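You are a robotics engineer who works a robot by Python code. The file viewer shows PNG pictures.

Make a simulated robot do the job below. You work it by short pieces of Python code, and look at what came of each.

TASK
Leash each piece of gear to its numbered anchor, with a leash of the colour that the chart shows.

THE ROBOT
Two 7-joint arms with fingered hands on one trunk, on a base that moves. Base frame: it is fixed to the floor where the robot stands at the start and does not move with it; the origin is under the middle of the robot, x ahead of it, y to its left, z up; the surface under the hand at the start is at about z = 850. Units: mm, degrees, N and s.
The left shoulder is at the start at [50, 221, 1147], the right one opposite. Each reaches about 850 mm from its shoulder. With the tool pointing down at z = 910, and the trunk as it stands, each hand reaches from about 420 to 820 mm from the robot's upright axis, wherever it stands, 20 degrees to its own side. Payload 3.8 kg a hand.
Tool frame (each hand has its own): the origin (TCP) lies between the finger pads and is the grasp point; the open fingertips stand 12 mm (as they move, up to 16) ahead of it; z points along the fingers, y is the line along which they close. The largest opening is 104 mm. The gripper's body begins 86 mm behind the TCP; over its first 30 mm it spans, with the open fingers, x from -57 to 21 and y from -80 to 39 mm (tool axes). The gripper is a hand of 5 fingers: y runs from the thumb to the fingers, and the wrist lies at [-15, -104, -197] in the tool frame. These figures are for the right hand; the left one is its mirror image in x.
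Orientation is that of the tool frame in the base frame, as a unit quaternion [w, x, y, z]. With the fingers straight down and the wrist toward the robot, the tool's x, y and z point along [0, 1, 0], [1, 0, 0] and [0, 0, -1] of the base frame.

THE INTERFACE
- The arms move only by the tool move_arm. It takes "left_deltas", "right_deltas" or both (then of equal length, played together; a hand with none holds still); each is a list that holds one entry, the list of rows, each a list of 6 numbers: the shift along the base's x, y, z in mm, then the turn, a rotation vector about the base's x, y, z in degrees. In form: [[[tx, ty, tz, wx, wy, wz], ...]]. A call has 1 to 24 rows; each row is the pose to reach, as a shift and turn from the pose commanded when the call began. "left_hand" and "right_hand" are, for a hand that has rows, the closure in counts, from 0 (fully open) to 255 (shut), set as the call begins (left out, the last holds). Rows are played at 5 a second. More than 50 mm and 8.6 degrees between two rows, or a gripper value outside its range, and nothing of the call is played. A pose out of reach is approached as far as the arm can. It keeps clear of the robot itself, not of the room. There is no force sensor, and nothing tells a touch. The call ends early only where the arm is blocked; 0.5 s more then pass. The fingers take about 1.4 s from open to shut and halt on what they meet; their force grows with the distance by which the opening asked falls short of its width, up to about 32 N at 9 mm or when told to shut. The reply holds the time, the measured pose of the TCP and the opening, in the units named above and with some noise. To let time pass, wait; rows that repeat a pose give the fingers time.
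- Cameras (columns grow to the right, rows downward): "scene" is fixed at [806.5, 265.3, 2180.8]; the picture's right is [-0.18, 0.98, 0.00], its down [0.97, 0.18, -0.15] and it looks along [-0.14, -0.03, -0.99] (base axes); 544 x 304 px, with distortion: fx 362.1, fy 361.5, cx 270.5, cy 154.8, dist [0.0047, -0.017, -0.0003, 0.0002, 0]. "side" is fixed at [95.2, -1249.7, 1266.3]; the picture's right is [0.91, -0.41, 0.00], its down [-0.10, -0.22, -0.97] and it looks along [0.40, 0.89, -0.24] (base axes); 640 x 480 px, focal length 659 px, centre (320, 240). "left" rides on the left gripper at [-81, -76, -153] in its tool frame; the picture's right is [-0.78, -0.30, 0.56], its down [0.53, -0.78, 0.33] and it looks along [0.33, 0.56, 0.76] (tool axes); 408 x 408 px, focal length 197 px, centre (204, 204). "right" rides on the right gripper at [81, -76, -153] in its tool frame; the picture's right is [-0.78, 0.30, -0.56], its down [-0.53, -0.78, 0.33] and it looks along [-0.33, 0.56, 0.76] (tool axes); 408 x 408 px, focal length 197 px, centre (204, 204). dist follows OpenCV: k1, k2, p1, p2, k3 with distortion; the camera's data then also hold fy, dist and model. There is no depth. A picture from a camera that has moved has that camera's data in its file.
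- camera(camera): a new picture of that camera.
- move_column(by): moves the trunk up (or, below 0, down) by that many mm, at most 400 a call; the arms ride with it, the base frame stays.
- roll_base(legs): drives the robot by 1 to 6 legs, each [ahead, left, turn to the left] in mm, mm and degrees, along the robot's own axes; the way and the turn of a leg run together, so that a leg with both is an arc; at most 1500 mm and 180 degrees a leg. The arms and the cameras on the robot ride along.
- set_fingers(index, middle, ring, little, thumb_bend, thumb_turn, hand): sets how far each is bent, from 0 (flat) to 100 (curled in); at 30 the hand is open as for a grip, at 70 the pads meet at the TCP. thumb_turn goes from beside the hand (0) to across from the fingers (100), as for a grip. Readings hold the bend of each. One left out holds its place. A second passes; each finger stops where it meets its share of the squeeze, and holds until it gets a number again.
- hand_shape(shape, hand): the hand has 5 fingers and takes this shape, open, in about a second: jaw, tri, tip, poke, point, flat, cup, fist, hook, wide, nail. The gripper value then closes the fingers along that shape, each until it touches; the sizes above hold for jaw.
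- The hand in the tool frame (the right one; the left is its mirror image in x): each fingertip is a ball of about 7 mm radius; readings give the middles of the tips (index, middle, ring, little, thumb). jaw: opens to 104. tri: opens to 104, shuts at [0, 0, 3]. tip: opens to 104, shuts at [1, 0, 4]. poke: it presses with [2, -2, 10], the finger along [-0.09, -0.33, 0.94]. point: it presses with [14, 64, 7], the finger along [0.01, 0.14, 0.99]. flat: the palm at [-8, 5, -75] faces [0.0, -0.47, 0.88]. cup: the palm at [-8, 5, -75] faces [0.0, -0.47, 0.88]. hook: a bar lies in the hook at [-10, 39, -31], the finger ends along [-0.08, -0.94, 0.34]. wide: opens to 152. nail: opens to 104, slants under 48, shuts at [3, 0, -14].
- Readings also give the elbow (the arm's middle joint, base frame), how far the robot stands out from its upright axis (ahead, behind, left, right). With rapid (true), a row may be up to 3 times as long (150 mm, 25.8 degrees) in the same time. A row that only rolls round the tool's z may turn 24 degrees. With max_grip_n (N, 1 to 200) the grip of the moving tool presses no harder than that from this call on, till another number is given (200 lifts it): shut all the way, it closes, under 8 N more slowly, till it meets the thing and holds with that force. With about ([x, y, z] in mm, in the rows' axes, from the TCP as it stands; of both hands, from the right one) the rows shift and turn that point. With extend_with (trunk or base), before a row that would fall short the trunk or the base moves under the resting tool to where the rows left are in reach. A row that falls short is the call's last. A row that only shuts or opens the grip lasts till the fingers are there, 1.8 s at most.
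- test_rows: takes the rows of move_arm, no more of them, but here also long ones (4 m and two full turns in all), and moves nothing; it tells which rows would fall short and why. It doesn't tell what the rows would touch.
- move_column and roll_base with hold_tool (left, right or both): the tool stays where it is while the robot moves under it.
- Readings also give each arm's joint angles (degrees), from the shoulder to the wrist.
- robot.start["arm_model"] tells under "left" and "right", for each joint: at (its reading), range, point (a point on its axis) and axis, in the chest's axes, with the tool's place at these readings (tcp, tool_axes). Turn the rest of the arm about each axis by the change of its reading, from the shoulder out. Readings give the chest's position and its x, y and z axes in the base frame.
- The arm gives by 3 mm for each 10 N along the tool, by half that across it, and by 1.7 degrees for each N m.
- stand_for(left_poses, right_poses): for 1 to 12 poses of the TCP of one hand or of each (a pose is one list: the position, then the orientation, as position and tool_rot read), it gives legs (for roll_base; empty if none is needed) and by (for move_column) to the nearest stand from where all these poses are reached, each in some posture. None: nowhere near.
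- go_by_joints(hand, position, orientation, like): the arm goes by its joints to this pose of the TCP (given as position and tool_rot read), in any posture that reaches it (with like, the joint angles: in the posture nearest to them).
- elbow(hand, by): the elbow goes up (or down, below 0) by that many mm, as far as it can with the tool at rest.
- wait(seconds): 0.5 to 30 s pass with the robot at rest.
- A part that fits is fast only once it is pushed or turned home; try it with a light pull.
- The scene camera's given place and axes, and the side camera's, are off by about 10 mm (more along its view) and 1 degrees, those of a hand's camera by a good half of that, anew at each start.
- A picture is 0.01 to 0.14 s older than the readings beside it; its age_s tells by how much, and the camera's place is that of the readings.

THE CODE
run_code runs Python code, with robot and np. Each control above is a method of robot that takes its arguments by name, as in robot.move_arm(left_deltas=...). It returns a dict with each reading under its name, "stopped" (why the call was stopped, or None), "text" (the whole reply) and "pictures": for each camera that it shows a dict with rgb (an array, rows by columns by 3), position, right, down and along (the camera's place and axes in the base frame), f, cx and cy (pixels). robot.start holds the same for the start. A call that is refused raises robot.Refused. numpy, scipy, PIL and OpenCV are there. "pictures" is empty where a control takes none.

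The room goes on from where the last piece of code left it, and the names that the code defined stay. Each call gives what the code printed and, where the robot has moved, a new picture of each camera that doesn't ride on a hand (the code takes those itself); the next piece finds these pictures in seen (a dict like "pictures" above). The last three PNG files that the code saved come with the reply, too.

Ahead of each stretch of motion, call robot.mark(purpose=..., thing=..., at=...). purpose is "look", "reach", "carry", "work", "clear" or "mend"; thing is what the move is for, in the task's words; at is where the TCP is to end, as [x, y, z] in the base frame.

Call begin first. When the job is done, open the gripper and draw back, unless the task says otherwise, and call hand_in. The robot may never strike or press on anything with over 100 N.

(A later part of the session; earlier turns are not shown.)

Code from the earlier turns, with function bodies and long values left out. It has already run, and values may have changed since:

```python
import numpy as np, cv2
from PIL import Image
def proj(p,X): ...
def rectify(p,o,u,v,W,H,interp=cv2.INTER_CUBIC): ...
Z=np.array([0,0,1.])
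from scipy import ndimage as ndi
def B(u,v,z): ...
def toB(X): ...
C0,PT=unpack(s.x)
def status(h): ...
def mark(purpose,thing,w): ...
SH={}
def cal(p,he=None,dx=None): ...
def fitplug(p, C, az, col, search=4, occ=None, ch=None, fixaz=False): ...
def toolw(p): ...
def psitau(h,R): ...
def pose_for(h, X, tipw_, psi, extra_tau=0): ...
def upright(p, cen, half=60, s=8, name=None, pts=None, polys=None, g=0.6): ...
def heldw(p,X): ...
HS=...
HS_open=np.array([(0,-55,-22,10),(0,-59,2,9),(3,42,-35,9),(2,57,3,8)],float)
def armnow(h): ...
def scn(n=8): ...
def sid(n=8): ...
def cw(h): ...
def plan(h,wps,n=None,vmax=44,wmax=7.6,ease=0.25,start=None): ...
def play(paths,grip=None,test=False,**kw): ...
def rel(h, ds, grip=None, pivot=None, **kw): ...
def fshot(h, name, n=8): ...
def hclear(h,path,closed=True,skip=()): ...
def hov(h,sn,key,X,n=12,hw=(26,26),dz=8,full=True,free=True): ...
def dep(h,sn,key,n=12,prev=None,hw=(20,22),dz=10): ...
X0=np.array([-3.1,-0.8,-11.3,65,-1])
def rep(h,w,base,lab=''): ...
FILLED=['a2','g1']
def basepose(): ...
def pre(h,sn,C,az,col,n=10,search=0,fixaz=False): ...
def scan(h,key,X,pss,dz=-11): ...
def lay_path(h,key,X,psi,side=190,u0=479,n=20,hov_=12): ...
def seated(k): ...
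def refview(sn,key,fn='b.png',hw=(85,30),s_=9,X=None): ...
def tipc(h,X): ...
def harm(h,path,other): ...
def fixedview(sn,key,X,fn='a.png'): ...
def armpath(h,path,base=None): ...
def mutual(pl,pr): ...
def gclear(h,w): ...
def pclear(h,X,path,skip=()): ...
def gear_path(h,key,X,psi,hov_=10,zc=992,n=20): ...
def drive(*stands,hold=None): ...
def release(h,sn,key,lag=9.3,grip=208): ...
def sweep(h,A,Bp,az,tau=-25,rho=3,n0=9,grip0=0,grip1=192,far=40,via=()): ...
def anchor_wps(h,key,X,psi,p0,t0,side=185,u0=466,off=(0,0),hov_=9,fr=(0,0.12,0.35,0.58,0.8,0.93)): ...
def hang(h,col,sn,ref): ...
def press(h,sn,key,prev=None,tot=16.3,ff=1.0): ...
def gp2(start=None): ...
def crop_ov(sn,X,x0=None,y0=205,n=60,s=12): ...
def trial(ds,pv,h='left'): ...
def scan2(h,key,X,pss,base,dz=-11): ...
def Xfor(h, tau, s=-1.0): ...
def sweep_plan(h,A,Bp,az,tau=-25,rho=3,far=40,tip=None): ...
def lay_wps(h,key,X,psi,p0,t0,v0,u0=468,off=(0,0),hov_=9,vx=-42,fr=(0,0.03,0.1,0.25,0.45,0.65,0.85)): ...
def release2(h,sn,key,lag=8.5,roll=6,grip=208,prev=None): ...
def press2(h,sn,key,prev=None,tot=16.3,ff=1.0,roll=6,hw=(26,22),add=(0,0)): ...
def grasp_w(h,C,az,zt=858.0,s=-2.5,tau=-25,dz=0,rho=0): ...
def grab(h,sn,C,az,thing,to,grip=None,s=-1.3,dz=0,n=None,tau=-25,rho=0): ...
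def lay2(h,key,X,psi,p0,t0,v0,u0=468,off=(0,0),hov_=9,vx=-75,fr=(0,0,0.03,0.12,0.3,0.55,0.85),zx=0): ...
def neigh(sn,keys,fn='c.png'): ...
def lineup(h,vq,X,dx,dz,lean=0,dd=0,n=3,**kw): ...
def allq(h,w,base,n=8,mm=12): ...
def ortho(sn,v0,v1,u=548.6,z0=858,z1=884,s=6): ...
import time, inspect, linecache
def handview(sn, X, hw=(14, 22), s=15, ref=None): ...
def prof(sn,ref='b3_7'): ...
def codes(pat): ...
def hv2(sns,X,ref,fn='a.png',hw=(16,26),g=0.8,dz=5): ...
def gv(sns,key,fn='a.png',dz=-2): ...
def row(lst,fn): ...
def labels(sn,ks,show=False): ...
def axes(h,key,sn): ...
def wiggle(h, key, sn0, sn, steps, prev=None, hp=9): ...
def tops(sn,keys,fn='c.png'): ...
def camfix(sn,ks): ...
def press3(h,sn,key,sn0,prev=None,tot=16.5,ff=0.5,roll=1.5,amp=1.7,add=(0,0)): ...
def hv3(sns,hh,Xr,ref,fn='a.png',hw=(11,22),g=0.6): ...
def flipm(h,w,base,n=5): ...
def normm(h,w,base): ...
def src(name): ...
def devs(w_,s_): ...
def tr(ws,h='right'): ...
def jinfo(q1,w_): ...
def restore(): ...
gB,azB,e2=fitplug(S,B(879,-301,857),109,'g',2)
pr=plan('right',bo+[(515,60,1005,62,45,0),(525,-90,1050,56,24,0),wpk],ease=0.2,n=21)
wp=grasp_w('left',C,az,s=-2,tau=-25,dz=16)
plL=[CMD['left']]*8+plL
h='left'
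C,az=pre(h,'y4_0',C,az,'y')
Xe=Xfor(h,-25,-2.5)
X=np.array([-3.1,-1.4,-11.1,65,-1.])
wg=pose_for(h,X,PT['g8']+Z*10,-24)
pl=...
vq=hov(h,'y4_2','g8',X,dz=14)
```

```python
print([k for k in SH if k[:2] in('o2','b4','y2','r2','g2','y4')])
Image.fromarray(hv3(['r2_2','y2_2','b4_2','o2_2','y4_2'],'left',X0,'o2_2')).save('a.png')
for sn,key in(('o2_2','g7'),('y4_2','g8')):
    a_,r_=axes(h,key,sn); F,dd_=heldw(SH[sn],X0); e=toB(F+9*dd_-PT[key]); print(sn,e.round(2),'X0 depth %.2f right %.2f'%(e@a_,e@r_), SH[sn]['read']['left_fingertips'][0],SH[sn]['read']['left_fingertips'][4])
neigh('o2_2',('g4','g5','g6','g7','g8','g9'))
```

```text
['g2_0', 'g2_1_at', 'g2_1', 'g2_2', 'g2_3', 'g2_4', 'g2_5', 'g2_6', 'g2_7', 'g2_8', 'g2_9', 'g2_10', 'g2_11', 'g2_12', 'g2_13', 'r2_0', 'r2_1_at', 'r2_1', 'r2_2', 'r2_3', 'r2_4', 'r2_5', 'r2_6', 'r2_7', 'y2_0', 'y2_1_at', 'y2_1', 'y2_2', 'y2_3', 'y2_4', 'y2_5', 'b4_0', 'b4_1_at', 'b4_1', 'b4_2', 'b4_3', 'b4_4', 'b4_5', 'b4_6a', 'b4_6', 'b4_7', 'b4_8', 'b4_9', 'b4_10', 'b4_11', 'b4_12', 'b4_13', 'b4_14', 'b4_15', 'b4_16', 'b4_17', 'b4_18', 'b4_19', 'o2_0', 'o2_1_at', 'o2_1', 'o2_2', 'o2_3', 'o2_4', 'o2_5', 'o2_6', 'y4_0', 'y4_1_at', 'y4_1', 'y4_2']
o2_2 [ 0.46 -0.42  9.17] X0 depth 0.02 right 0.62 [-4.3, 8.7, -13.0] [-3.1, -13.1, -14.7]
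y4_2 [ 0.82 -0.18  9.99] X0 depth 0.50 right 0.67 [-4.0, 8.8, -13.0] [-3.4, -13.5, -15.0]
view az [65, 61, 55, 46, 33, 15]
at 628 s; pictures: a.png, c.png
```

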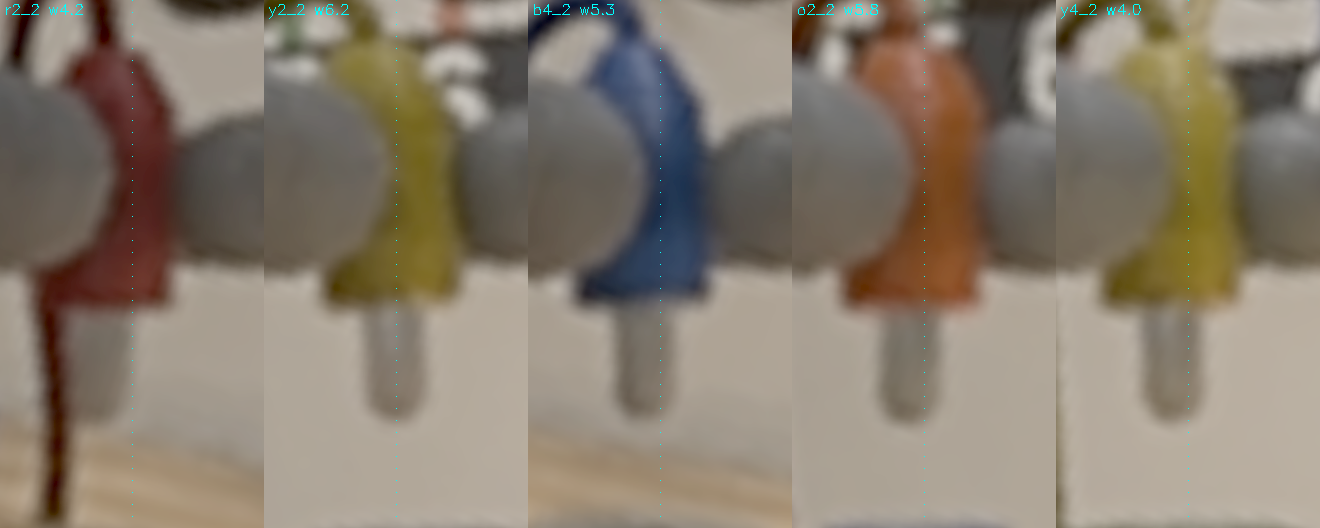

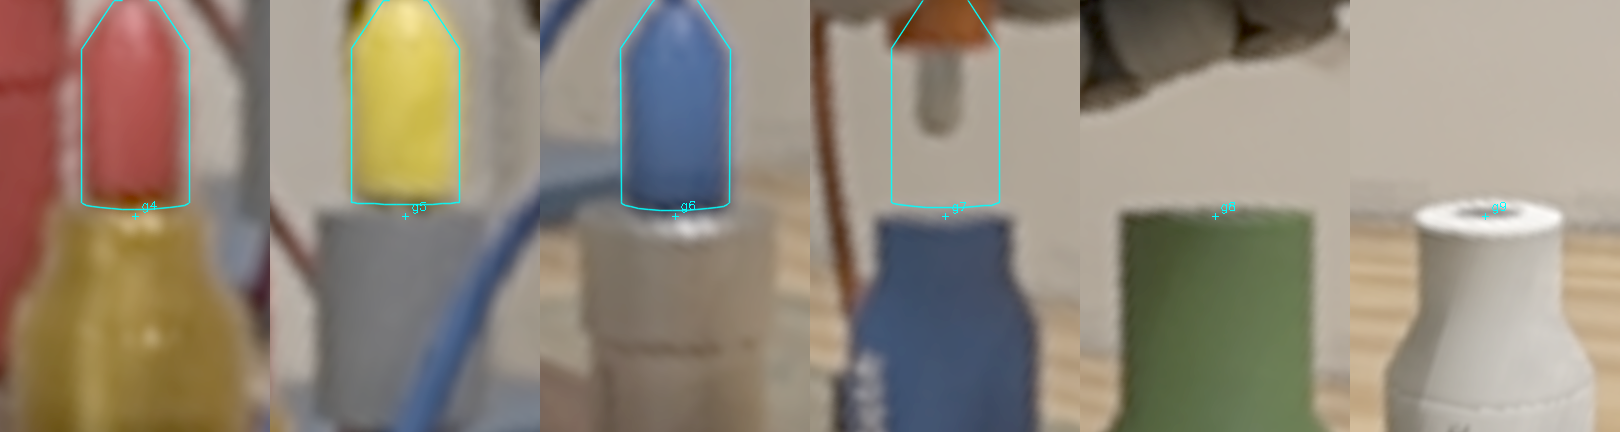

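```python
mark('work','yellow leash, plug into the monocular',pose_for(h,X,PT['g8']-Z*9,-24))
lineup(h,vq,X,0.75,-11.9,0.5,-1.4,n=4,grip=255,max_grip_n=8)
im=dep(h,'y4_3','g8',n=16,hw=(26,22)); gv(('y4_2','y4_3'),'g8','b.png')
```

```text
y4_3 lag(read-cmd) [-0.3 -0.7  1.8] w 4.0 [-4.0, 8.8, -13.0] [-1.3, -12.8, -14.9]
at 629 s; pictures: scene, side, a.png, b.png
```

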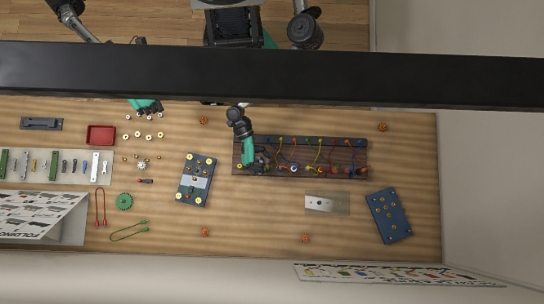

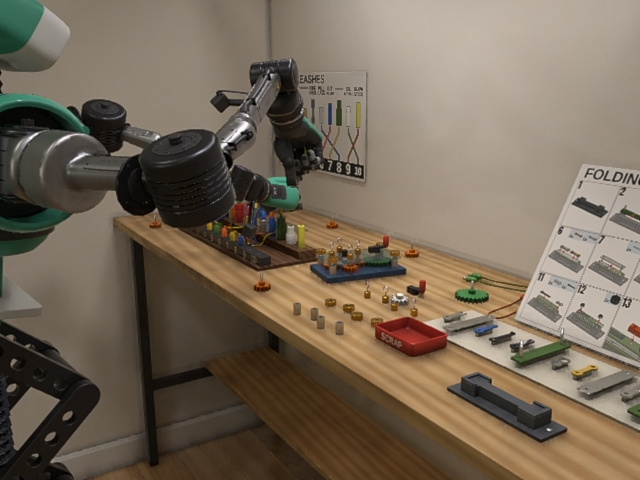

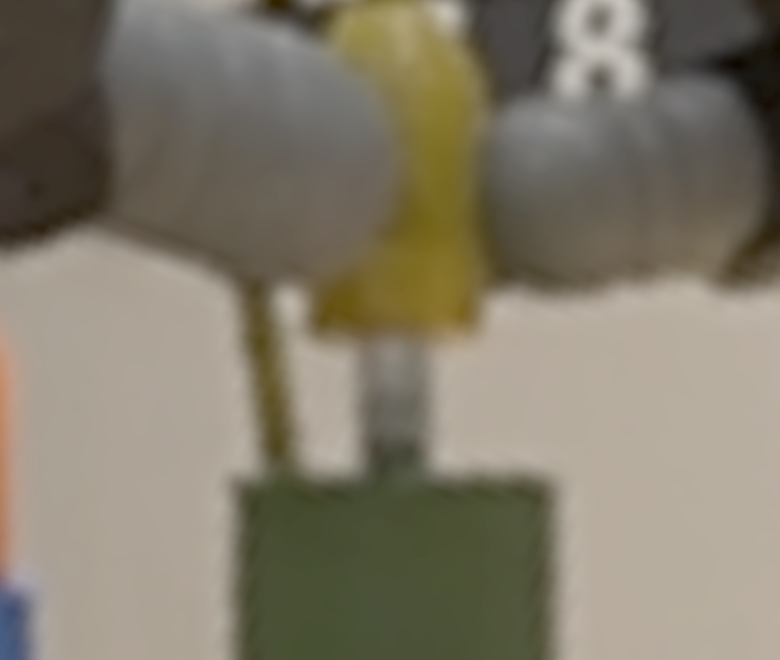

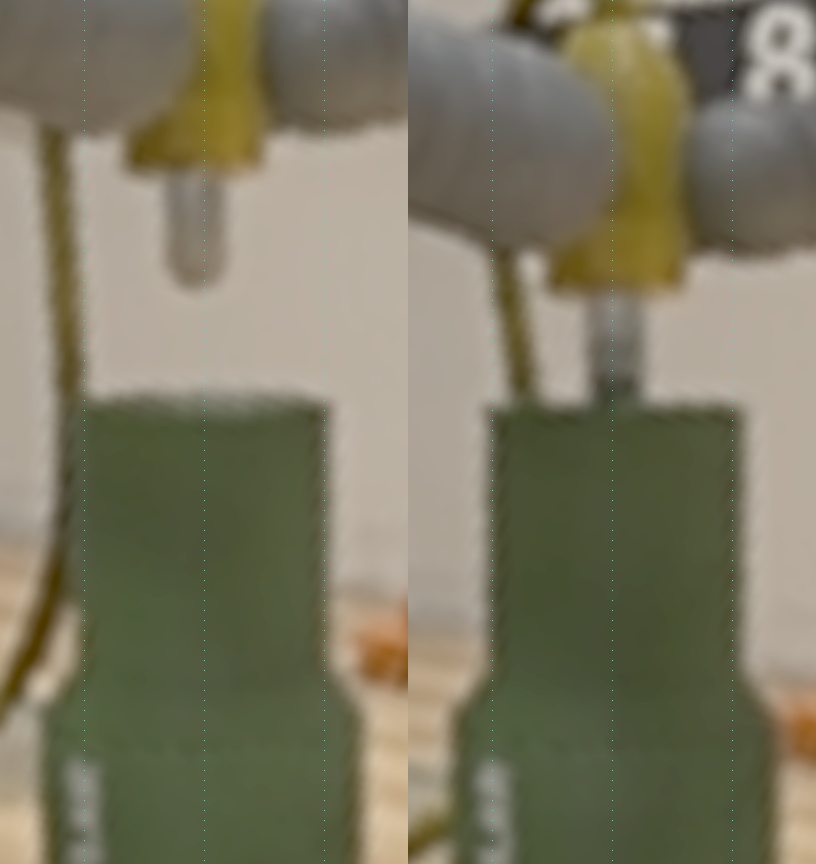

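```python
RG={'g4':8.8,'g5':9.2,'g6':10.7,'g7':7.3,'g8':10.4,'g9':8.0,'g10':8.2}
def gedge(sn,key,z0=2.5,z1=7.5):
    q=cal(SH[sn]); cen=PT[key]-Z*(z0+z1)/2; uv=proj(q,cen)
    if not(8<uv[0]<400 and 8<uv[1]<400): return None
    a=cen-q['position']; D=np.linalg.norm(a[:2]); a=a*[1,1,0]/D; r=np.cross(a,Z); s=10
    im=rectify(q,cen-r*16+Z*(z1-z0)/2,r/s,-Z/s,32*s,int((z1-z0)*s)).astype(float); pr=ndi.gaussian_filter1d(im.mean(0),2,axis=0)
    g=np.linalg.norm(np.gradient(pr,axis=0),axis=1); x=(np.arange(len(g)))/s-16; out=[]
    for sg in(-1,1):
        m_=abs(x-sg*RG[key])<2.2; i=np.argmax(g*m_); w_=(abs(x-x[i])<1.5)*(g-0.45*g[i]).clip(0); out+= [(w_*x).sum()/w_.sum(),g[i]]
    return round((out[0]+out[2])/2,2),round((out[2]-out[0])/2,2),round(min(out[1],out[3]),1),round(np.degrees(np.arctan2(toB(a)[1],toB(a)[0]))),round(D)
for sn in('b4_2','o2_2','o2_3','o2_6','y4_2','y4_3','y3_6','y3_7','b3_7','y3_5','y4_0','y4_1'):
    print(sn,[(k,tuple(map(float,gedge(sn,k)))) for k in('g5','g6','g7','g8','g9','g10') if gedge(sn,k)])
for sn,key in(('o2_3','g7'),('y4_3','g8')):
    a_,r_=axes(h,key,sn); F,dd_=heldw(SH[sn],X0); e=toB(F+9*dd_-PT[key]); print(sn,e.round(2),'X0 depth %.2f right %.2f'%(e@a_,e@r_))
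Image.fromarray(hv3(['o2_2','o2_3','y4_2','y4_3'],'left',X0,'o2_2')).save('a.png')
```

```text
b4_2 [('g5', (0.64, 9.68, 7.7, 51.0, 214.0)), ('g6', (0.7, 10.89, 2.3, 41.0, 179.0)), ('g7', (0.92, 7.85, 6.6, 27.0, 152.0)), ('g8', (0.88, 10.82, 14.2, 9.0, 137.0)), ('g9', (0.35, 7.47, 14.0, -11.0, 138.0))]
o2_2 [('g5', (1.1, 10.97, 2.0, 61.0, 257.0)), ('g6', (0.33, 11.0, 3.8, 55.0, 216.0)), ('g7', (-0.09, 7.78, 9.5, 46.0, 179.0)), ('g8', (0.13, 10.85, 11.2, 33.0, 149.0)), ('g9', (0.48, 8.03, 8.1, 15.0, 129.0)), ('g10', (-11.57, -3.66, 0.0, -7.0, 126.0))]
o2_3 [('g5', (-0.09, 9.07, 2.1, 61.0, 259.0)), ('g6', (1.01, 10.95, 1.1, 55.0, 219.0)), ('g7', (0.34, 7.87, 9.8, 46.0, 181.0)), ('g8', (0.83, 10.76, 11.4, 33.0, 150.0)), ('g9', (1.05, 8.01, 1.3, 15.0, 130.0)), ('g10', (0.44, 8.07, 18.4, -6.0, 126.0))]
o2_6 [('g5', (0.42, 10.28, 4.9, 61.0, 258.0)), ('g6', (0.52, 11.01, 2.0, 55.0, 217.0)), ('g7', (0.26, 7.78, 9.8, 46.0, 180.0)), ('g8', (0.27, 10.5, 2.0, 33.0, 149.0)), ('g9', (0.23, 7.99, 4.7, 15.0, 129.0)), ('g10', (0.73, 9.03, 19.2, -7.0, 126.0))]
y4_2 [('g5', (0.19, 11.4, 4.7, 63.0, 295.0)), ('g6', (0.17, 11.02, 1.4, 58.0, 253.0)), ('g7', (-0.9, 8.58, 6.8, 51.0, 214.0)), ('g8', (-0.98, 11.5, 11.4, 41.0, 179.0)), ('g9', (0.09, 8.0, 2.6, 27.0, 152.0)), ('g10', (0.14, 8.34, 4.7, 9.0, 136.0))]
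y4_3 [('g5', (-0.44, 11.55, 2.8, 63.0, 297.0)), ('g6', (1.32, 12.28, 0.5, 58.0, 255.0)), ('g7', (-0.71, 8.65, 7.8, 51.0, 216.0)), ('g8', (0.32, 10.79, 10.9, 41.0, 181.0)), ('g9', (0.55, 8.09, 5.3, 28.0, 153.0)), ('g10', (0.69, 8.34, 4.6, 10.0, 138.0))]
y3_6 [('g5', (1.49, 10.01, 1.4, 27.0, 309.0)), ('g6', (1.89, 11.54, 5.1, 18.0, 291.0)), ('g7', (1.96, 6.95, 0.5, 9.0, 279.0)), ('g8', (0.51, 10.74, 8.9, -1.0, 276.0)), ('g9', (0.46, 7.93, 1.3, -11.0, 281.0)), ('g10', (0.23, 8.26, 5.7, -20.0, 294.0))]
y3_7 [('g5', (1.31, 10.73, 0.2, 27.0, 309.0)), ('g6', (-1.05, 9.58, 1.3, 18.0, 290.0)), ('g7', (-1.74, 7.11, 0.2, 9.0, 279.0)), ('g8', (0.2, 10.68, 9.1, -1.0, 276.0)), ('g9', (0.11, 7.78, 0.9, -11.0, 281.0)), ('g10', (0.25, 8.28, 6.6, -20.0, 294.0))]
b3_7 [('g5', (-0.12, 9.69, 3.0, 29.0, 320.0)), ('g6', (-0.59, 10.7, 4.2, 21.0, 300.0)), ('g7', (-0.31, 5.35, 0.2, 11.0, 287.0)), ('g8', (-0.17, 11.28, 3.1, 2.0, 281.0)), ('g9', (0.26, 10.29, 0.2, -8.0, 284.0)), ('g10', (-0.61, 8.22, 3.9, -17.0, 294.0))]
y3_5 [('g5', (0.72, 9.94, 1.5, 37.0, 485.0)), ('g6', (1.19, 11.18, 2.1, 32.0, 458.0)), ('g7', (1.33, 7.57, 3.4, 27.0, 434.0)), ('g8', (1.08, 10.84, 2.5, 21.0, 414.0)), ('g9', (1.35, 7.23, 4.6, 15.0, 400.0)), ('g10', (1.22, 6.48, 1.7, 8.0, 390.0))]
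y4_0 [('g9', (0.42, 7.95, 1.7, 0.0, 264.0)), ('g10', (0.32, 8.29, 2.0, -10.0, 269.0))]
y4_1 [('g9', (0.65, 8.04, 1.7, 0.0, 262.0)), ('g10', (0.4, 8.18, 2.7, -10.0, 266.0))]
o2_3 [-0.43 -2.57 -1.71] X0 depth -2.15 right 1.47
y4_3 [-0.07 -2.34 -0.15] X0 depth -1.60 right 1.71
at 629 s; pictures: a.png
```

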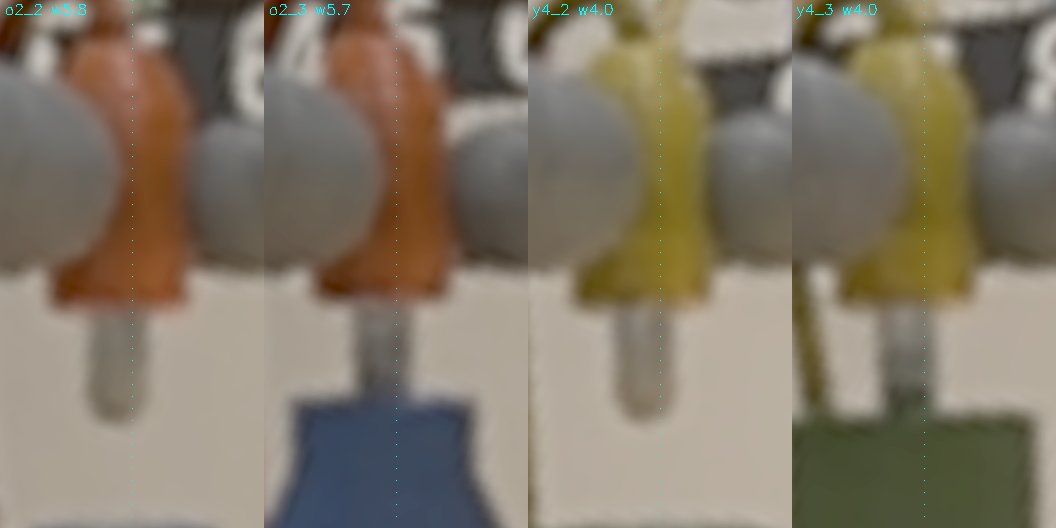

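```python
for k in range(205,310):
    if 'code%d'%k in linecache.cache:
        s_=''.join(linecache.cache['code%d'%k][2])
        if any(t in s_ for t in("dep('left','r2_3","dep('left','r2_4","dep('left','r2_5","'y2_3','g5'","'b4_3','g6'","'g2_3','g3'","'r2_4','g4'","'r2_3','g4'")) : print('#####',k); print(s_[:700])
def gfix(sn,keys):
    rs=[(k,)+gedge(sn,k) for k in keys if gedge(sn,k)]; RR={'g4':8.8,'g5':9.5,'g6':10.95,'g7':7.8,'g8':10.8,'g9':8.0,'g10':8.25}
    rs=[r_ for r_ in rs if abs(r_[2]-RR[r_[0]])<0.35 and r_[3]>1]
    A=np.array([[-np.sin(np.radians(r_[4])),np.cos(np.radians(r_[4]))] for r_ in rs]); y=np.array([r_[1] for r_ in rs])
    if len(rs)<2: return np.zeros(3),rs
    c_=np.linalg.lstsq(np.vstack([A,0.15*np.eye(2)]),np.r_[y,0,0],rcond=None)[0]; return np.r_[c_,0],[(r_[0],float(r_[1])) for r_ in rs]
for sn,key in(('r2_3','g4'),('r2_4','g4'),('y2_3','g5'),('b4_3','g6'),('o2_3','g7'),('y4_3','g8')):
    a_,r_=axes(h,key,sn); F,dd_=heldw(SH[sn],X0); e=toB(F+9*dd_-PT[key]); c_,rs=gfix(sn,('g4','g5','g6','g7','g8','g9','g10')); print(sn,'X0 depth %.2f fix %.2f z %.1f'%(e@a_,c_@a_,e[2]),rs,np.round(psitau('left',toolw(SH[sn])[1]),1))
Image.fromarray(hv3(['r2_3','r2_4','y2_3','b4_3','o2_3','y4_3'],'left',X0,'o2_2')).save('a.png')
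```

```text
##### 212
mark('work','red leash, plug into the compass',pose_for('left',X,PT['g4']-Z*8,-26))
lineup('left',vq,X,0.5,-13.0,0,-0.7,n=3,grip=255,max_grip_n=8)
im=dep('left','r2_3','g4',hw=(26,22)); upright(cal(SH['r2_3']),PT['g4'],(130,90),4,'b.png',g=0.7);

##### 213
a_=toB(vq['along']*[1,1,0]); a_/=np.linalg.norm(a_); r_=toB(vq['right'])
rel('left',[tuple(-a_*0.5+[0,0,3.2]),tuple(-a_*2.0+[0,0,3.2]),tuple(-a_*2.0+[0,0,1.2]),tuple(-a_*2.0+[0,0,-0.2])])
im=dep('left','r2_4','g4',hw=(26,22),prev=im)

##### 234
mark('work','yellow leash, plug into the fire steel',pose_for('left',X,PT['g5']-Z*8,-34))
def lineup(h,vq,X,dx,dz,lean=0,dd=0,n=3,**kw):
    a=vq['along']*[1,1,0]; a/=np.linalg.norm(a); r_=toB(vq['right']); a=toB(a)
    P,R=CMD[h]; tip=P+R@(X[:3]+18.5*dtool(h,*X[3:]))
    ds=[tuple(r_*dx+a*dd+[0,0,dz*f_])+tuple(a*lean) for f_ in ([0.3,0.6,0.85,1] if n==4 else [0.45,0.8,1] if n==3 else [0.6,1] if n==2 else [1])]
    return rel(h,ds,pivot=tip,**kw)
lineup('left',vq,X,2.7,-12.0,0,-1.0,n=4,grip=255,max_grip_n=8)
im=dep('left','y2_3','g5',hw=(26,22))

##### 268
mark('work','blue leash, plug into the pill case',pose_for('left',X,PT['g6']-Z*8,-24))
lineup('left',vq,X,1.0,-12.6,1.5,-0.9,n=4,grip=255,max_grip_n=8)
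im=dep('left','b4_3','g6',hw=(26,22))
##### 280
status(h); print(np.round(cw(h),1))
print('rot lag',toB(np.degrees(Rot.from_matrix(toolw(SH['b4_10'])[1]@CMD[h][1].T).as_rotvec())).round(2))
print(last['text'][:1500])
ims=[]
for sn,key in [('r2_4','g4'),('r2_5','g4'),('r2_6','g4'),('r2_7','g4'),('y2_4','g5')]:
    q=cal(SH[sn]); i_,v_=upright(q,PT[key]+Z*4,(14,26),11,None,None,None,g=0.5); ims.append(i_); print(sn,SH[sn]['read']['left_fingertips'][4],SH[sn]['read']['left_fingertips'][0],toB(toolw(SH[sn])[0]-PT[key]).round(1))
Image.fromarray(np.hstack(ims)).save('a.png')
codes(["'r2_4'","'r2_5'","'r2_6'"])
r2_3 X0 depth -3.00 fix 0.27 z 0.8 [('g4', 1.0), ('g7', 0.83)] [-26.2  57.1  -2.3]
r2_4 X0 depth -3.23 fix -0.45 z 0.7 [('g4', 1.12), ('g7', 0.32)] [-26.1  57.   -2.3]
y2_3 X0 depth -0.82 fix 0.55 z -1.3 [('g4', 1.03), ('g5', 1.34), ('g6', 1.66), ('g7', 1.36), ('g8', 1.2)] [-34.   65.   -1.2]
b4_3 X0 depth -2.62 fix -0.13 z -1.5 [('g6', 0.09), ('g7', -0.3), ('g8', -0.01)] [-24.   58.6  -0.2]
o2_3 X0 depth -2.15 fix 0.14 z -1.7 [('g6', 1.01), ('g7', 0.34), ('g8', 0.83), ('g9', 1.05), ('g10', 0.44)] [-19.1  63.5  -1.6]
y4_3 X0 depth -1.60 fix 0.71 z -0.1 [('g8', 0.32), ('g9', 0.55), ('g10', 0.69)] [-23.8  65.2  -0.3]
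at 629 s; pictures: a.png
```

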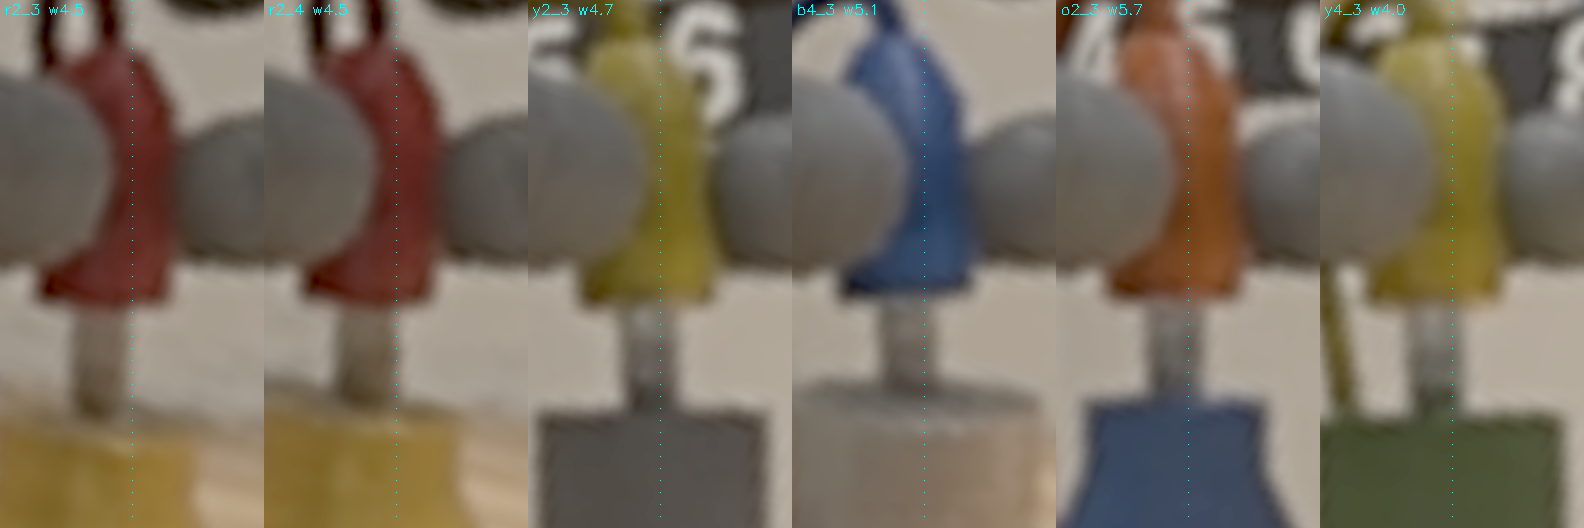

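```python
a_,r_=axes(h,'g8','y4_3'); sh=-a_*1.1
mark('mend','yellow leash plug into the monocular',np.array(cw(h)[:3])+sh-[0,0,0.4])
rel(h,[tuple(sh*0.3+Z*2.8),tuple(sh+Z*2.4),tuple(sh+Z*0.8),tuple(sh-Z*0.4)],grip=255,max_grip_n=8)
im=dep(h,'y4_4','g8',n=16,prev=im,hw=(26,22)); Image.fromarray(hv3(['y4_2','y4_3','y4_4'],'left',X0,'o2_2')).save('b.png')
```

```text
y4_4 lag(read-cmd) [-0.6 -0.2  0. ] w 3.7 [-4.0, 8.8, -13.0] [-1.3, -12.8, -14.9]
at 630 s; pictures: scene, side, a.png, b.png
```

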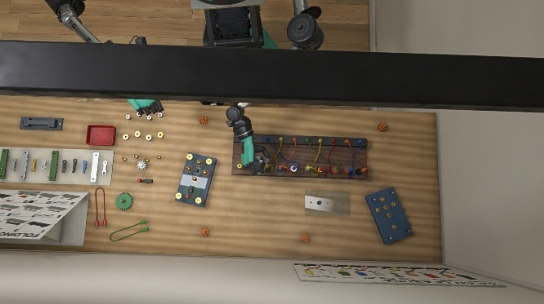

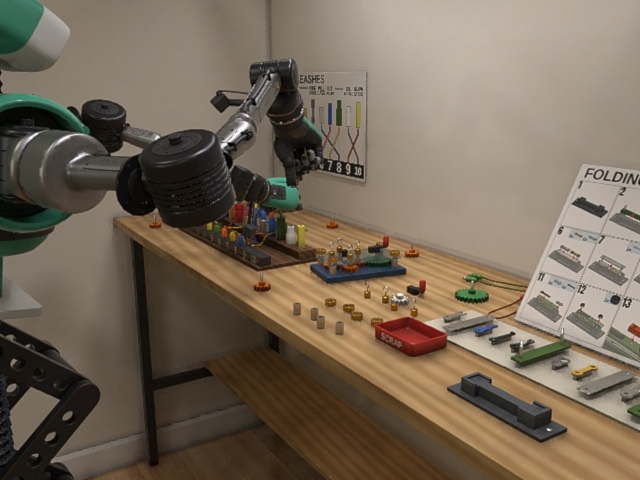

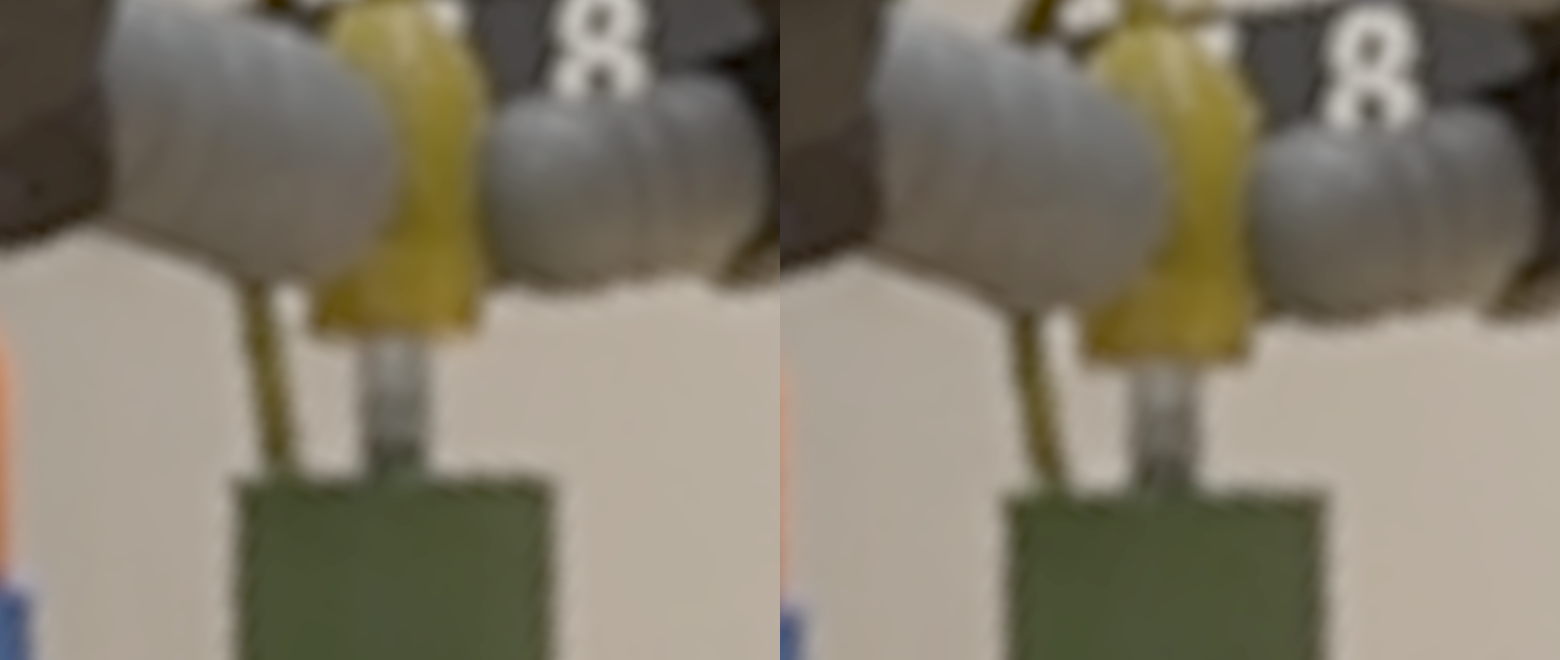

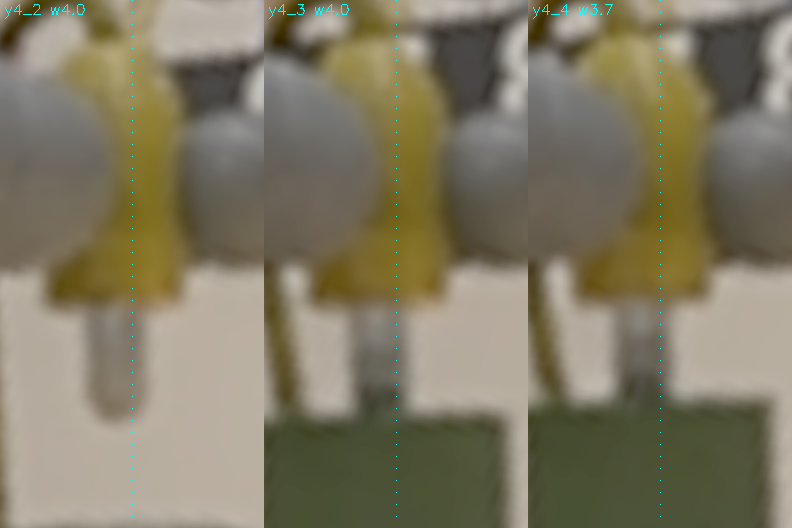

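```python
mark('work','yellow leash, press plug home in the monocular',np.array(cw(h)[:3])-[0,0,16.3])
im=press3(h,'y4_5','g8','y4_4',prev=im,tot=16.5,ff=0.5,roll=0.0); gv(('y4_2','y4_4','y4_5'),'g8','b.png')
```

```text
y4_5 lag(read-cmd) [-0.6 -0.4  6.6] w 1.4 [-4.0, 8.8, -13.0] [-1.4, -11.7, -15.3]
camera below top 5.6 roll -0.5
at 632 s; pictures: scene, side, a.png, b.png
```

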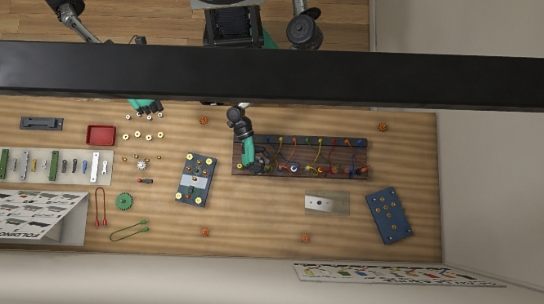

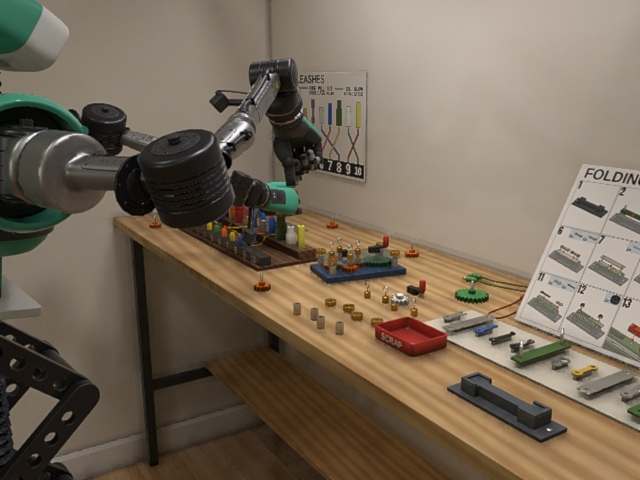

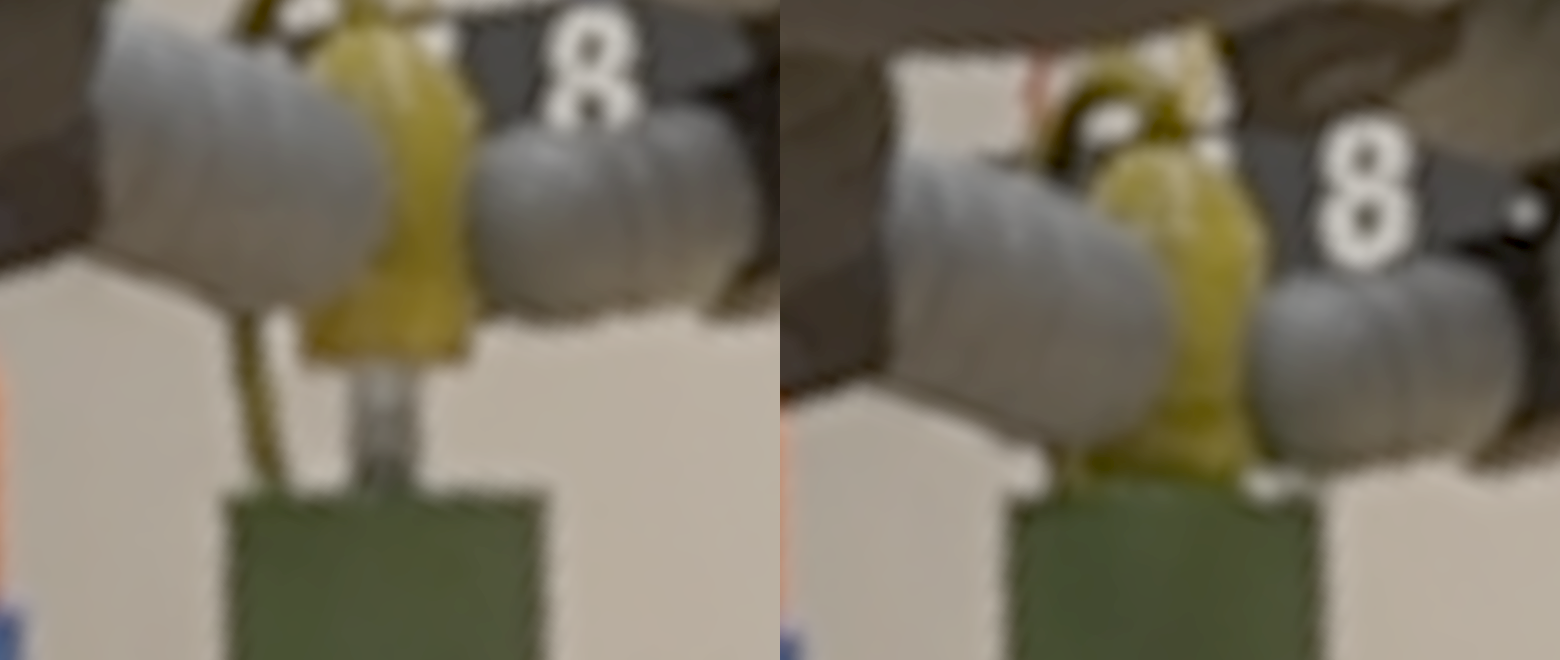

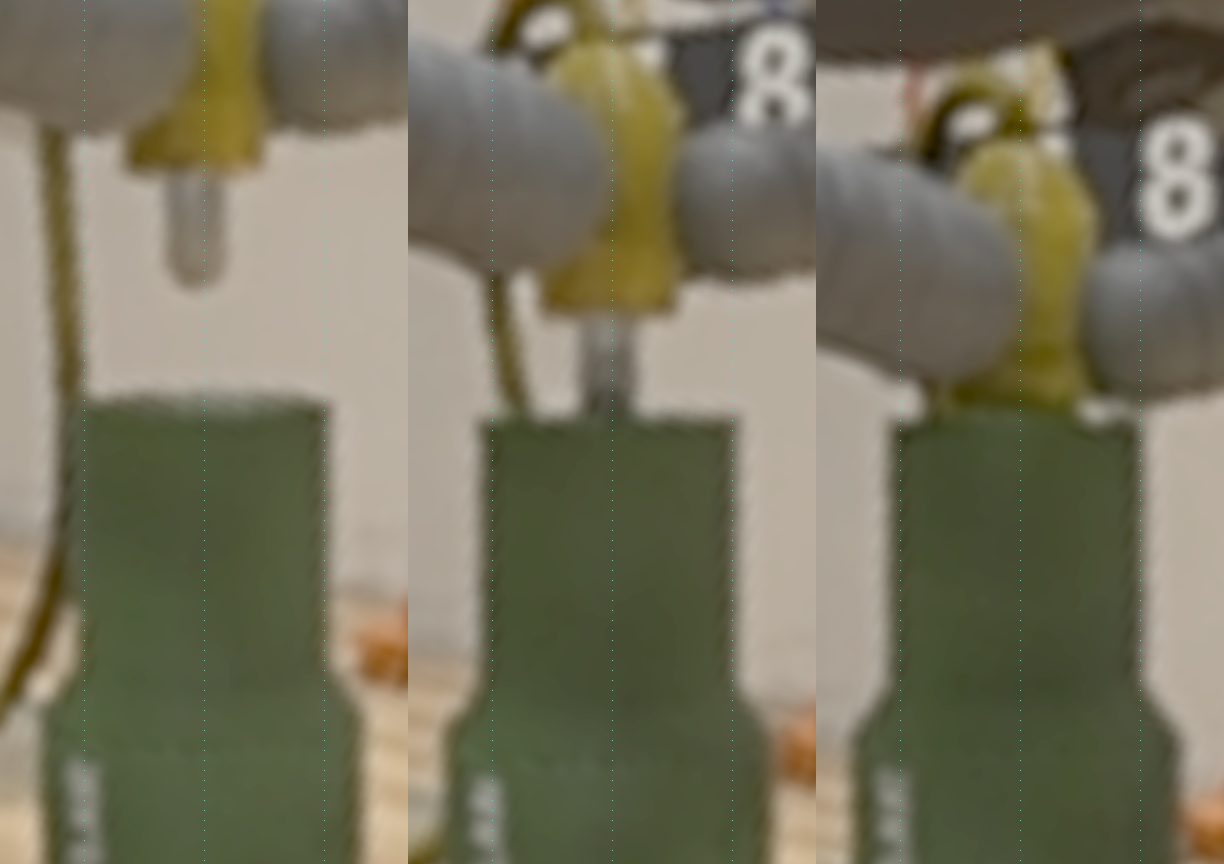

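```python
mark('clear','yellow leash plug in the monocular',np.array(cw(h)[:3])+[0,0,8])
im=release2(h,'y4_6','g8',lag=7.6,roll=0,grip=208,prev=im); tops('y4_6',('g5','g6','g7','g8'))
b0=basepose(); print(b0.round(1), FILLED)
wA=grasp_w('right',gB,111); print(np.round(wA,1))
for base in[(240,-100,0),(230,-150,5),(220,-200,10),(200,-200,15),(240,-50,0),(200,-120,0),(240,-200,0)]: rep('right',wA,base,'pick')
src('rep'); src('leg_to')
```

```text
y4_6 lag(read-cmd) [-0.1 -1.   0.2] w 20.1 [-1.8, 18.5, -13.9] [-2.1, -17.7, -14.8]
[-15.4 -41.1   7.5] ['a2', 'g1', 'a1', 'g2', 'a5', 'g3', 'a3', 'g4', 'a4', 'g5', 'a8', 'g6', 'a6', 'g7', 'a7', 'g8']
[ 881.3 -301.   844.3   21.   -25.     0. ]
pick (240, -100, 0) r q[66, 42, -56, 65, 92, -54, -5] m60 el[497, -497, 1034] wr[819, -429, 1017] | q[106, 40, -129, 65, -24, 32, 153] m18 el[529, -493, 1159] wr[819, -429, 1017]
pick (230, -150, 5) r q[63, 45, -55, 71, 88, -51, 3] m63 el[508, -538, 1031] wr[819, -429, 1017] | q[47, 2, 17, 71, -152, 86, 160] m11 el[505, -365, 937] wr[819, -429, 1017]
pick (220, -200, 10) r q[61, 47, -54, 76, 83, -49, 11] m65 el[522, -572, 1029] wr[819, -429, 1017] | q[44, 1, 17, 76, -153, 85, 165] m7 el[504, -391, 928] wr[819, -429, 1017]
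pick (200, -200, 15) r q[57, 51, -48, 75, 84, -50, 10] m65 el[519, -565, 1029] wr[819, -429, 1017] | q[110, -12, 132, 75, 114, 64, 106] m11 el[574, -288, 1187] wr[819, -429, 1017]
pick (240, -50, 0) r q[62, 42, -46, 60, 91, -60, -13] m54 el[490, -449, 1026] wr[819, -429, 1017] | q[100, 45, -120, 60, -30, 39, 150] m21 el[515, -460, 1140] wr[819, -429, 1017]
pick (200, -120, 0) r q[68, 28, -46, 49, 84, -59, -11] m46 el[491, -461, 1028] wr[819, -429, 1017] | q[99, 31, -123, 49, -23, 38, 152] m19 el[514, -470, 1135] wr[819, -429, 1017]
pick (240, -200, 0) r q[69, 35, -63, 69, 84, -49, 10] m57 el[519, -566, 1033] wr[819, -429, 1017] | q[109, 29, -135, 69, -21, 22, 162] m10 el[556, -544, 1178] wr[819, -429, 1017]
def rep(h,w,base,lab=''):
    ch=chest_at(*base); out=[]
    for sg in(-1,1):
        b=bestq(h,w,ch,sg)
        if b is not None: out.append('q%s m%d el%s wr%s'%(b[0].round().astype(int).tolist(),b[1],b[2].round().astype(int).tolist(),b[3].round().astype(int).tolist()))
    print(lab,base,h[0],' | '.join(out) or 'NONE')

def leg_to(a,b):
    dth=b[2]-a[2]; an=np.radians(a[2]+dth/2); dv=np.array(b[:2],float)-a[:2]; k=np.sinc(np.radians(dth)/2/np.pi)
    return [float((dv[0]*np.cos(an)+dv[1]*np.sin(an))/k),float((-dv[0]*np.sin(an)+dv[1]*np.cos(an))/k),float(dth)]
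at 635 s; pictures: scene, side, a.png, c.png
```

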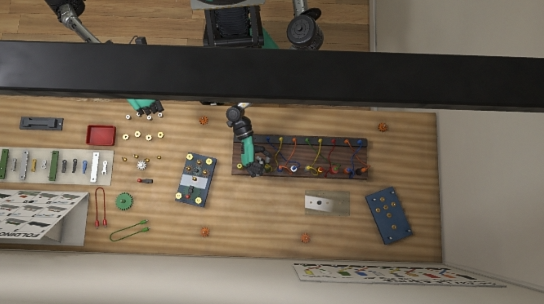

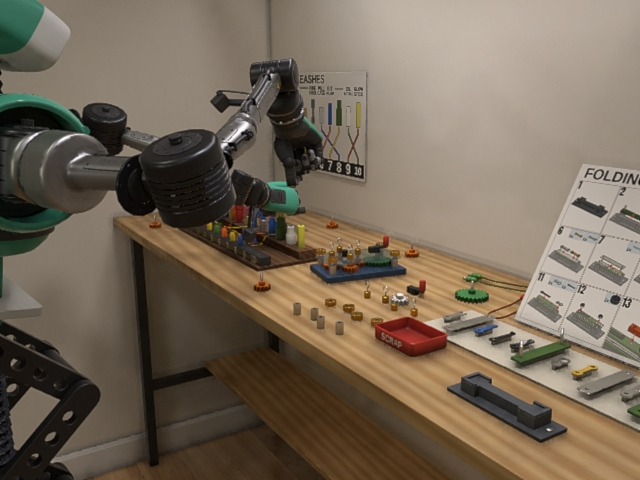

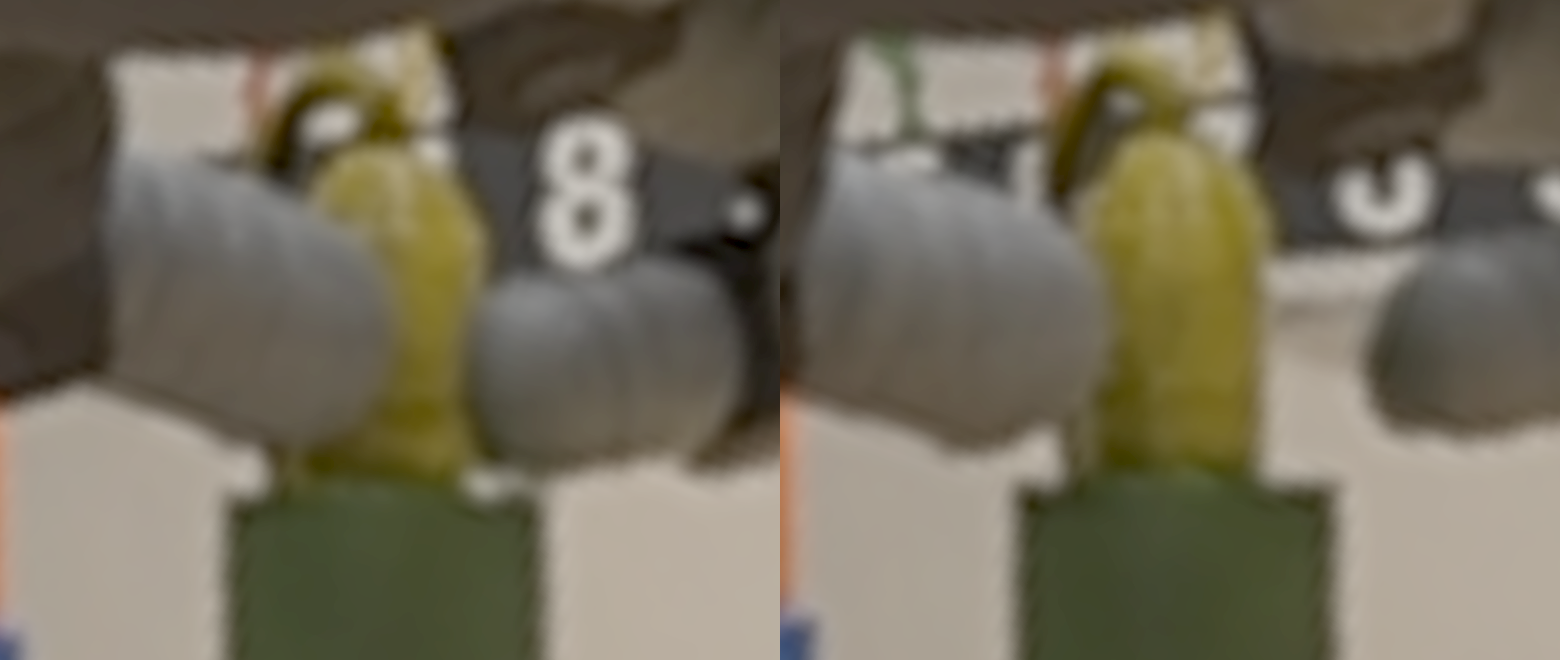

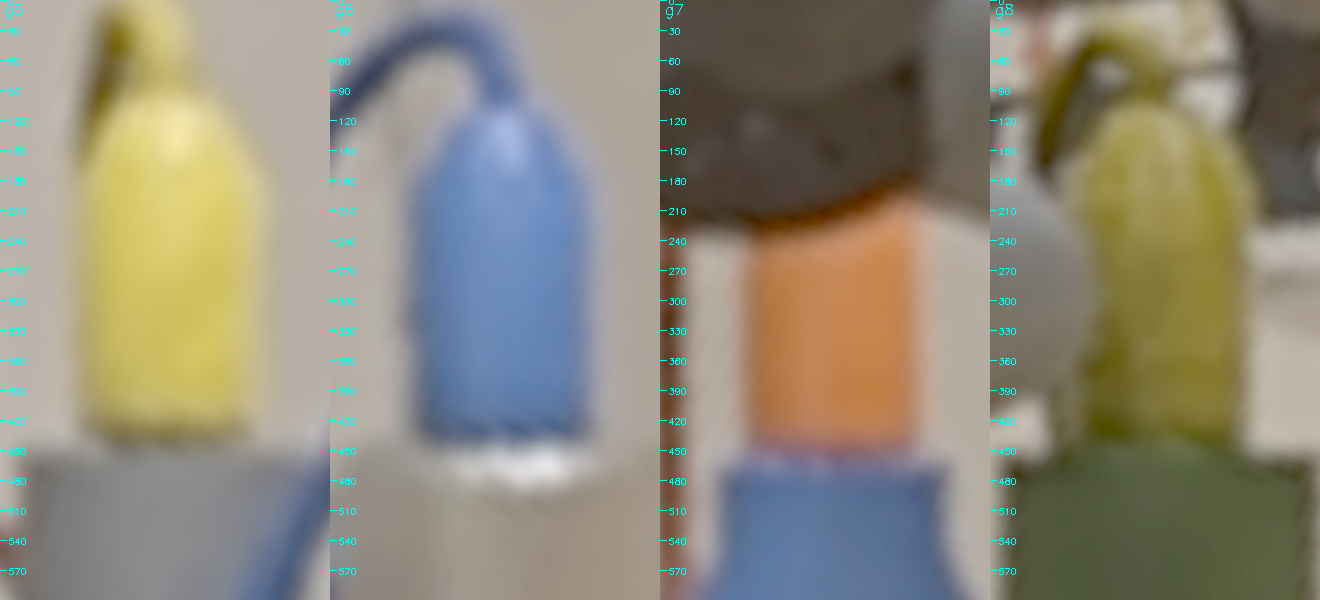

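```python
Sd=sid(24); S=scn(24)
pts={'c':B(807,-378,851),'c15':B(807,-378,866),'c35':B(807,-378,886),'t':B(730,-325,851),'t40':B(730,-325,891),'gB':gB,'rA':B(887,-440,857),'rB':B(892,-467,857),'s0':B(780,-510,851),'s1':B(970,-507,851)}
i0,_=upright(Sd,B(830,-400,930),(200,130),3.5,'a.png',pts,None,g=0.8)
print(HS.round(),HS_open.round()); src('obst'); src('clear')
rA,azA,e1=fitplug(S,B(887,-440,857),8,'r',2); rB_,azB,e2=fitplug(S,B(892,-467,857),8,'r',2); print(toB(rA).round(1),round(azA,1),toB(rB_).round(1),round(azB,1))
```

```text
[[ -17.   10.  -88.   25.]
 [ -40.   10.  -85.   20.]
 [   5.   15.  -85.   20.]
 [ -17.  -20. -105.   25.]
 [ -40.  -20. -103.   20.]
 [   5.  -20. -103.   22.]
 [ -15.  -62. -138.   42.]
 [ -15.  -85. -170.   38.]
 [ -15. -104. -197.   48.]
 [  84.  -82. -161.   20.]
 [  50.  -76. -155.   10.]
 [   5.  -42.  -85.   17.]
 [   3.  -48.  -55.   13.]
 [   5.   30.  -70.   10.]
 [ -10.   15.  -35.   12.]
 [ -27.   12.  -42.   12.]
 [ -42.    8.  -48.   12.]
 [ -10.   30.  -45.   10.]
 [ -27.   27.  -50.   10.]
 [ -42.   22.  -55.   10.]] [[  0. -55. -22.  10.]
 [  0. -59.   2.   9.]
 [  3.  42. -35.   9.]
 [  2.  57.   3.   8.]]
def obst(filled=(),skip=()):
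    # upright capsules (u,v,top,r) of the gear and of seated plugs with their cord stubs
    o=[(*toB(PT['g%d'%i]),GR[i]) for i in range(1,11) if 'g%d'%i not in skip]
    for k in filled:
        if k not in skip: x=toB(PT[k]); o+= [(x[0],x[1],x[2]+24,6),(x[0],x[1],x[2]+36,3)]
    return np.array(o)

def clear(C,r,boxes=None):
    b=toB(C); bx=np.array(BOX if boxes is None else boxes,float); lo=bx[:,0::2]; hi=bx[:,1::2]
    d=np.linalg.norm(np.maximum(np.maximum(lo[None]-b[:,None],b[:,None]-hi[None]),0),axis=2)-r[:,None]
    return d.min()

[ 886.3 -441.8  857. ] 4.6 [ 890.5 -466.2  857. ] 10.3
at 635 s; pictures: a.png
```

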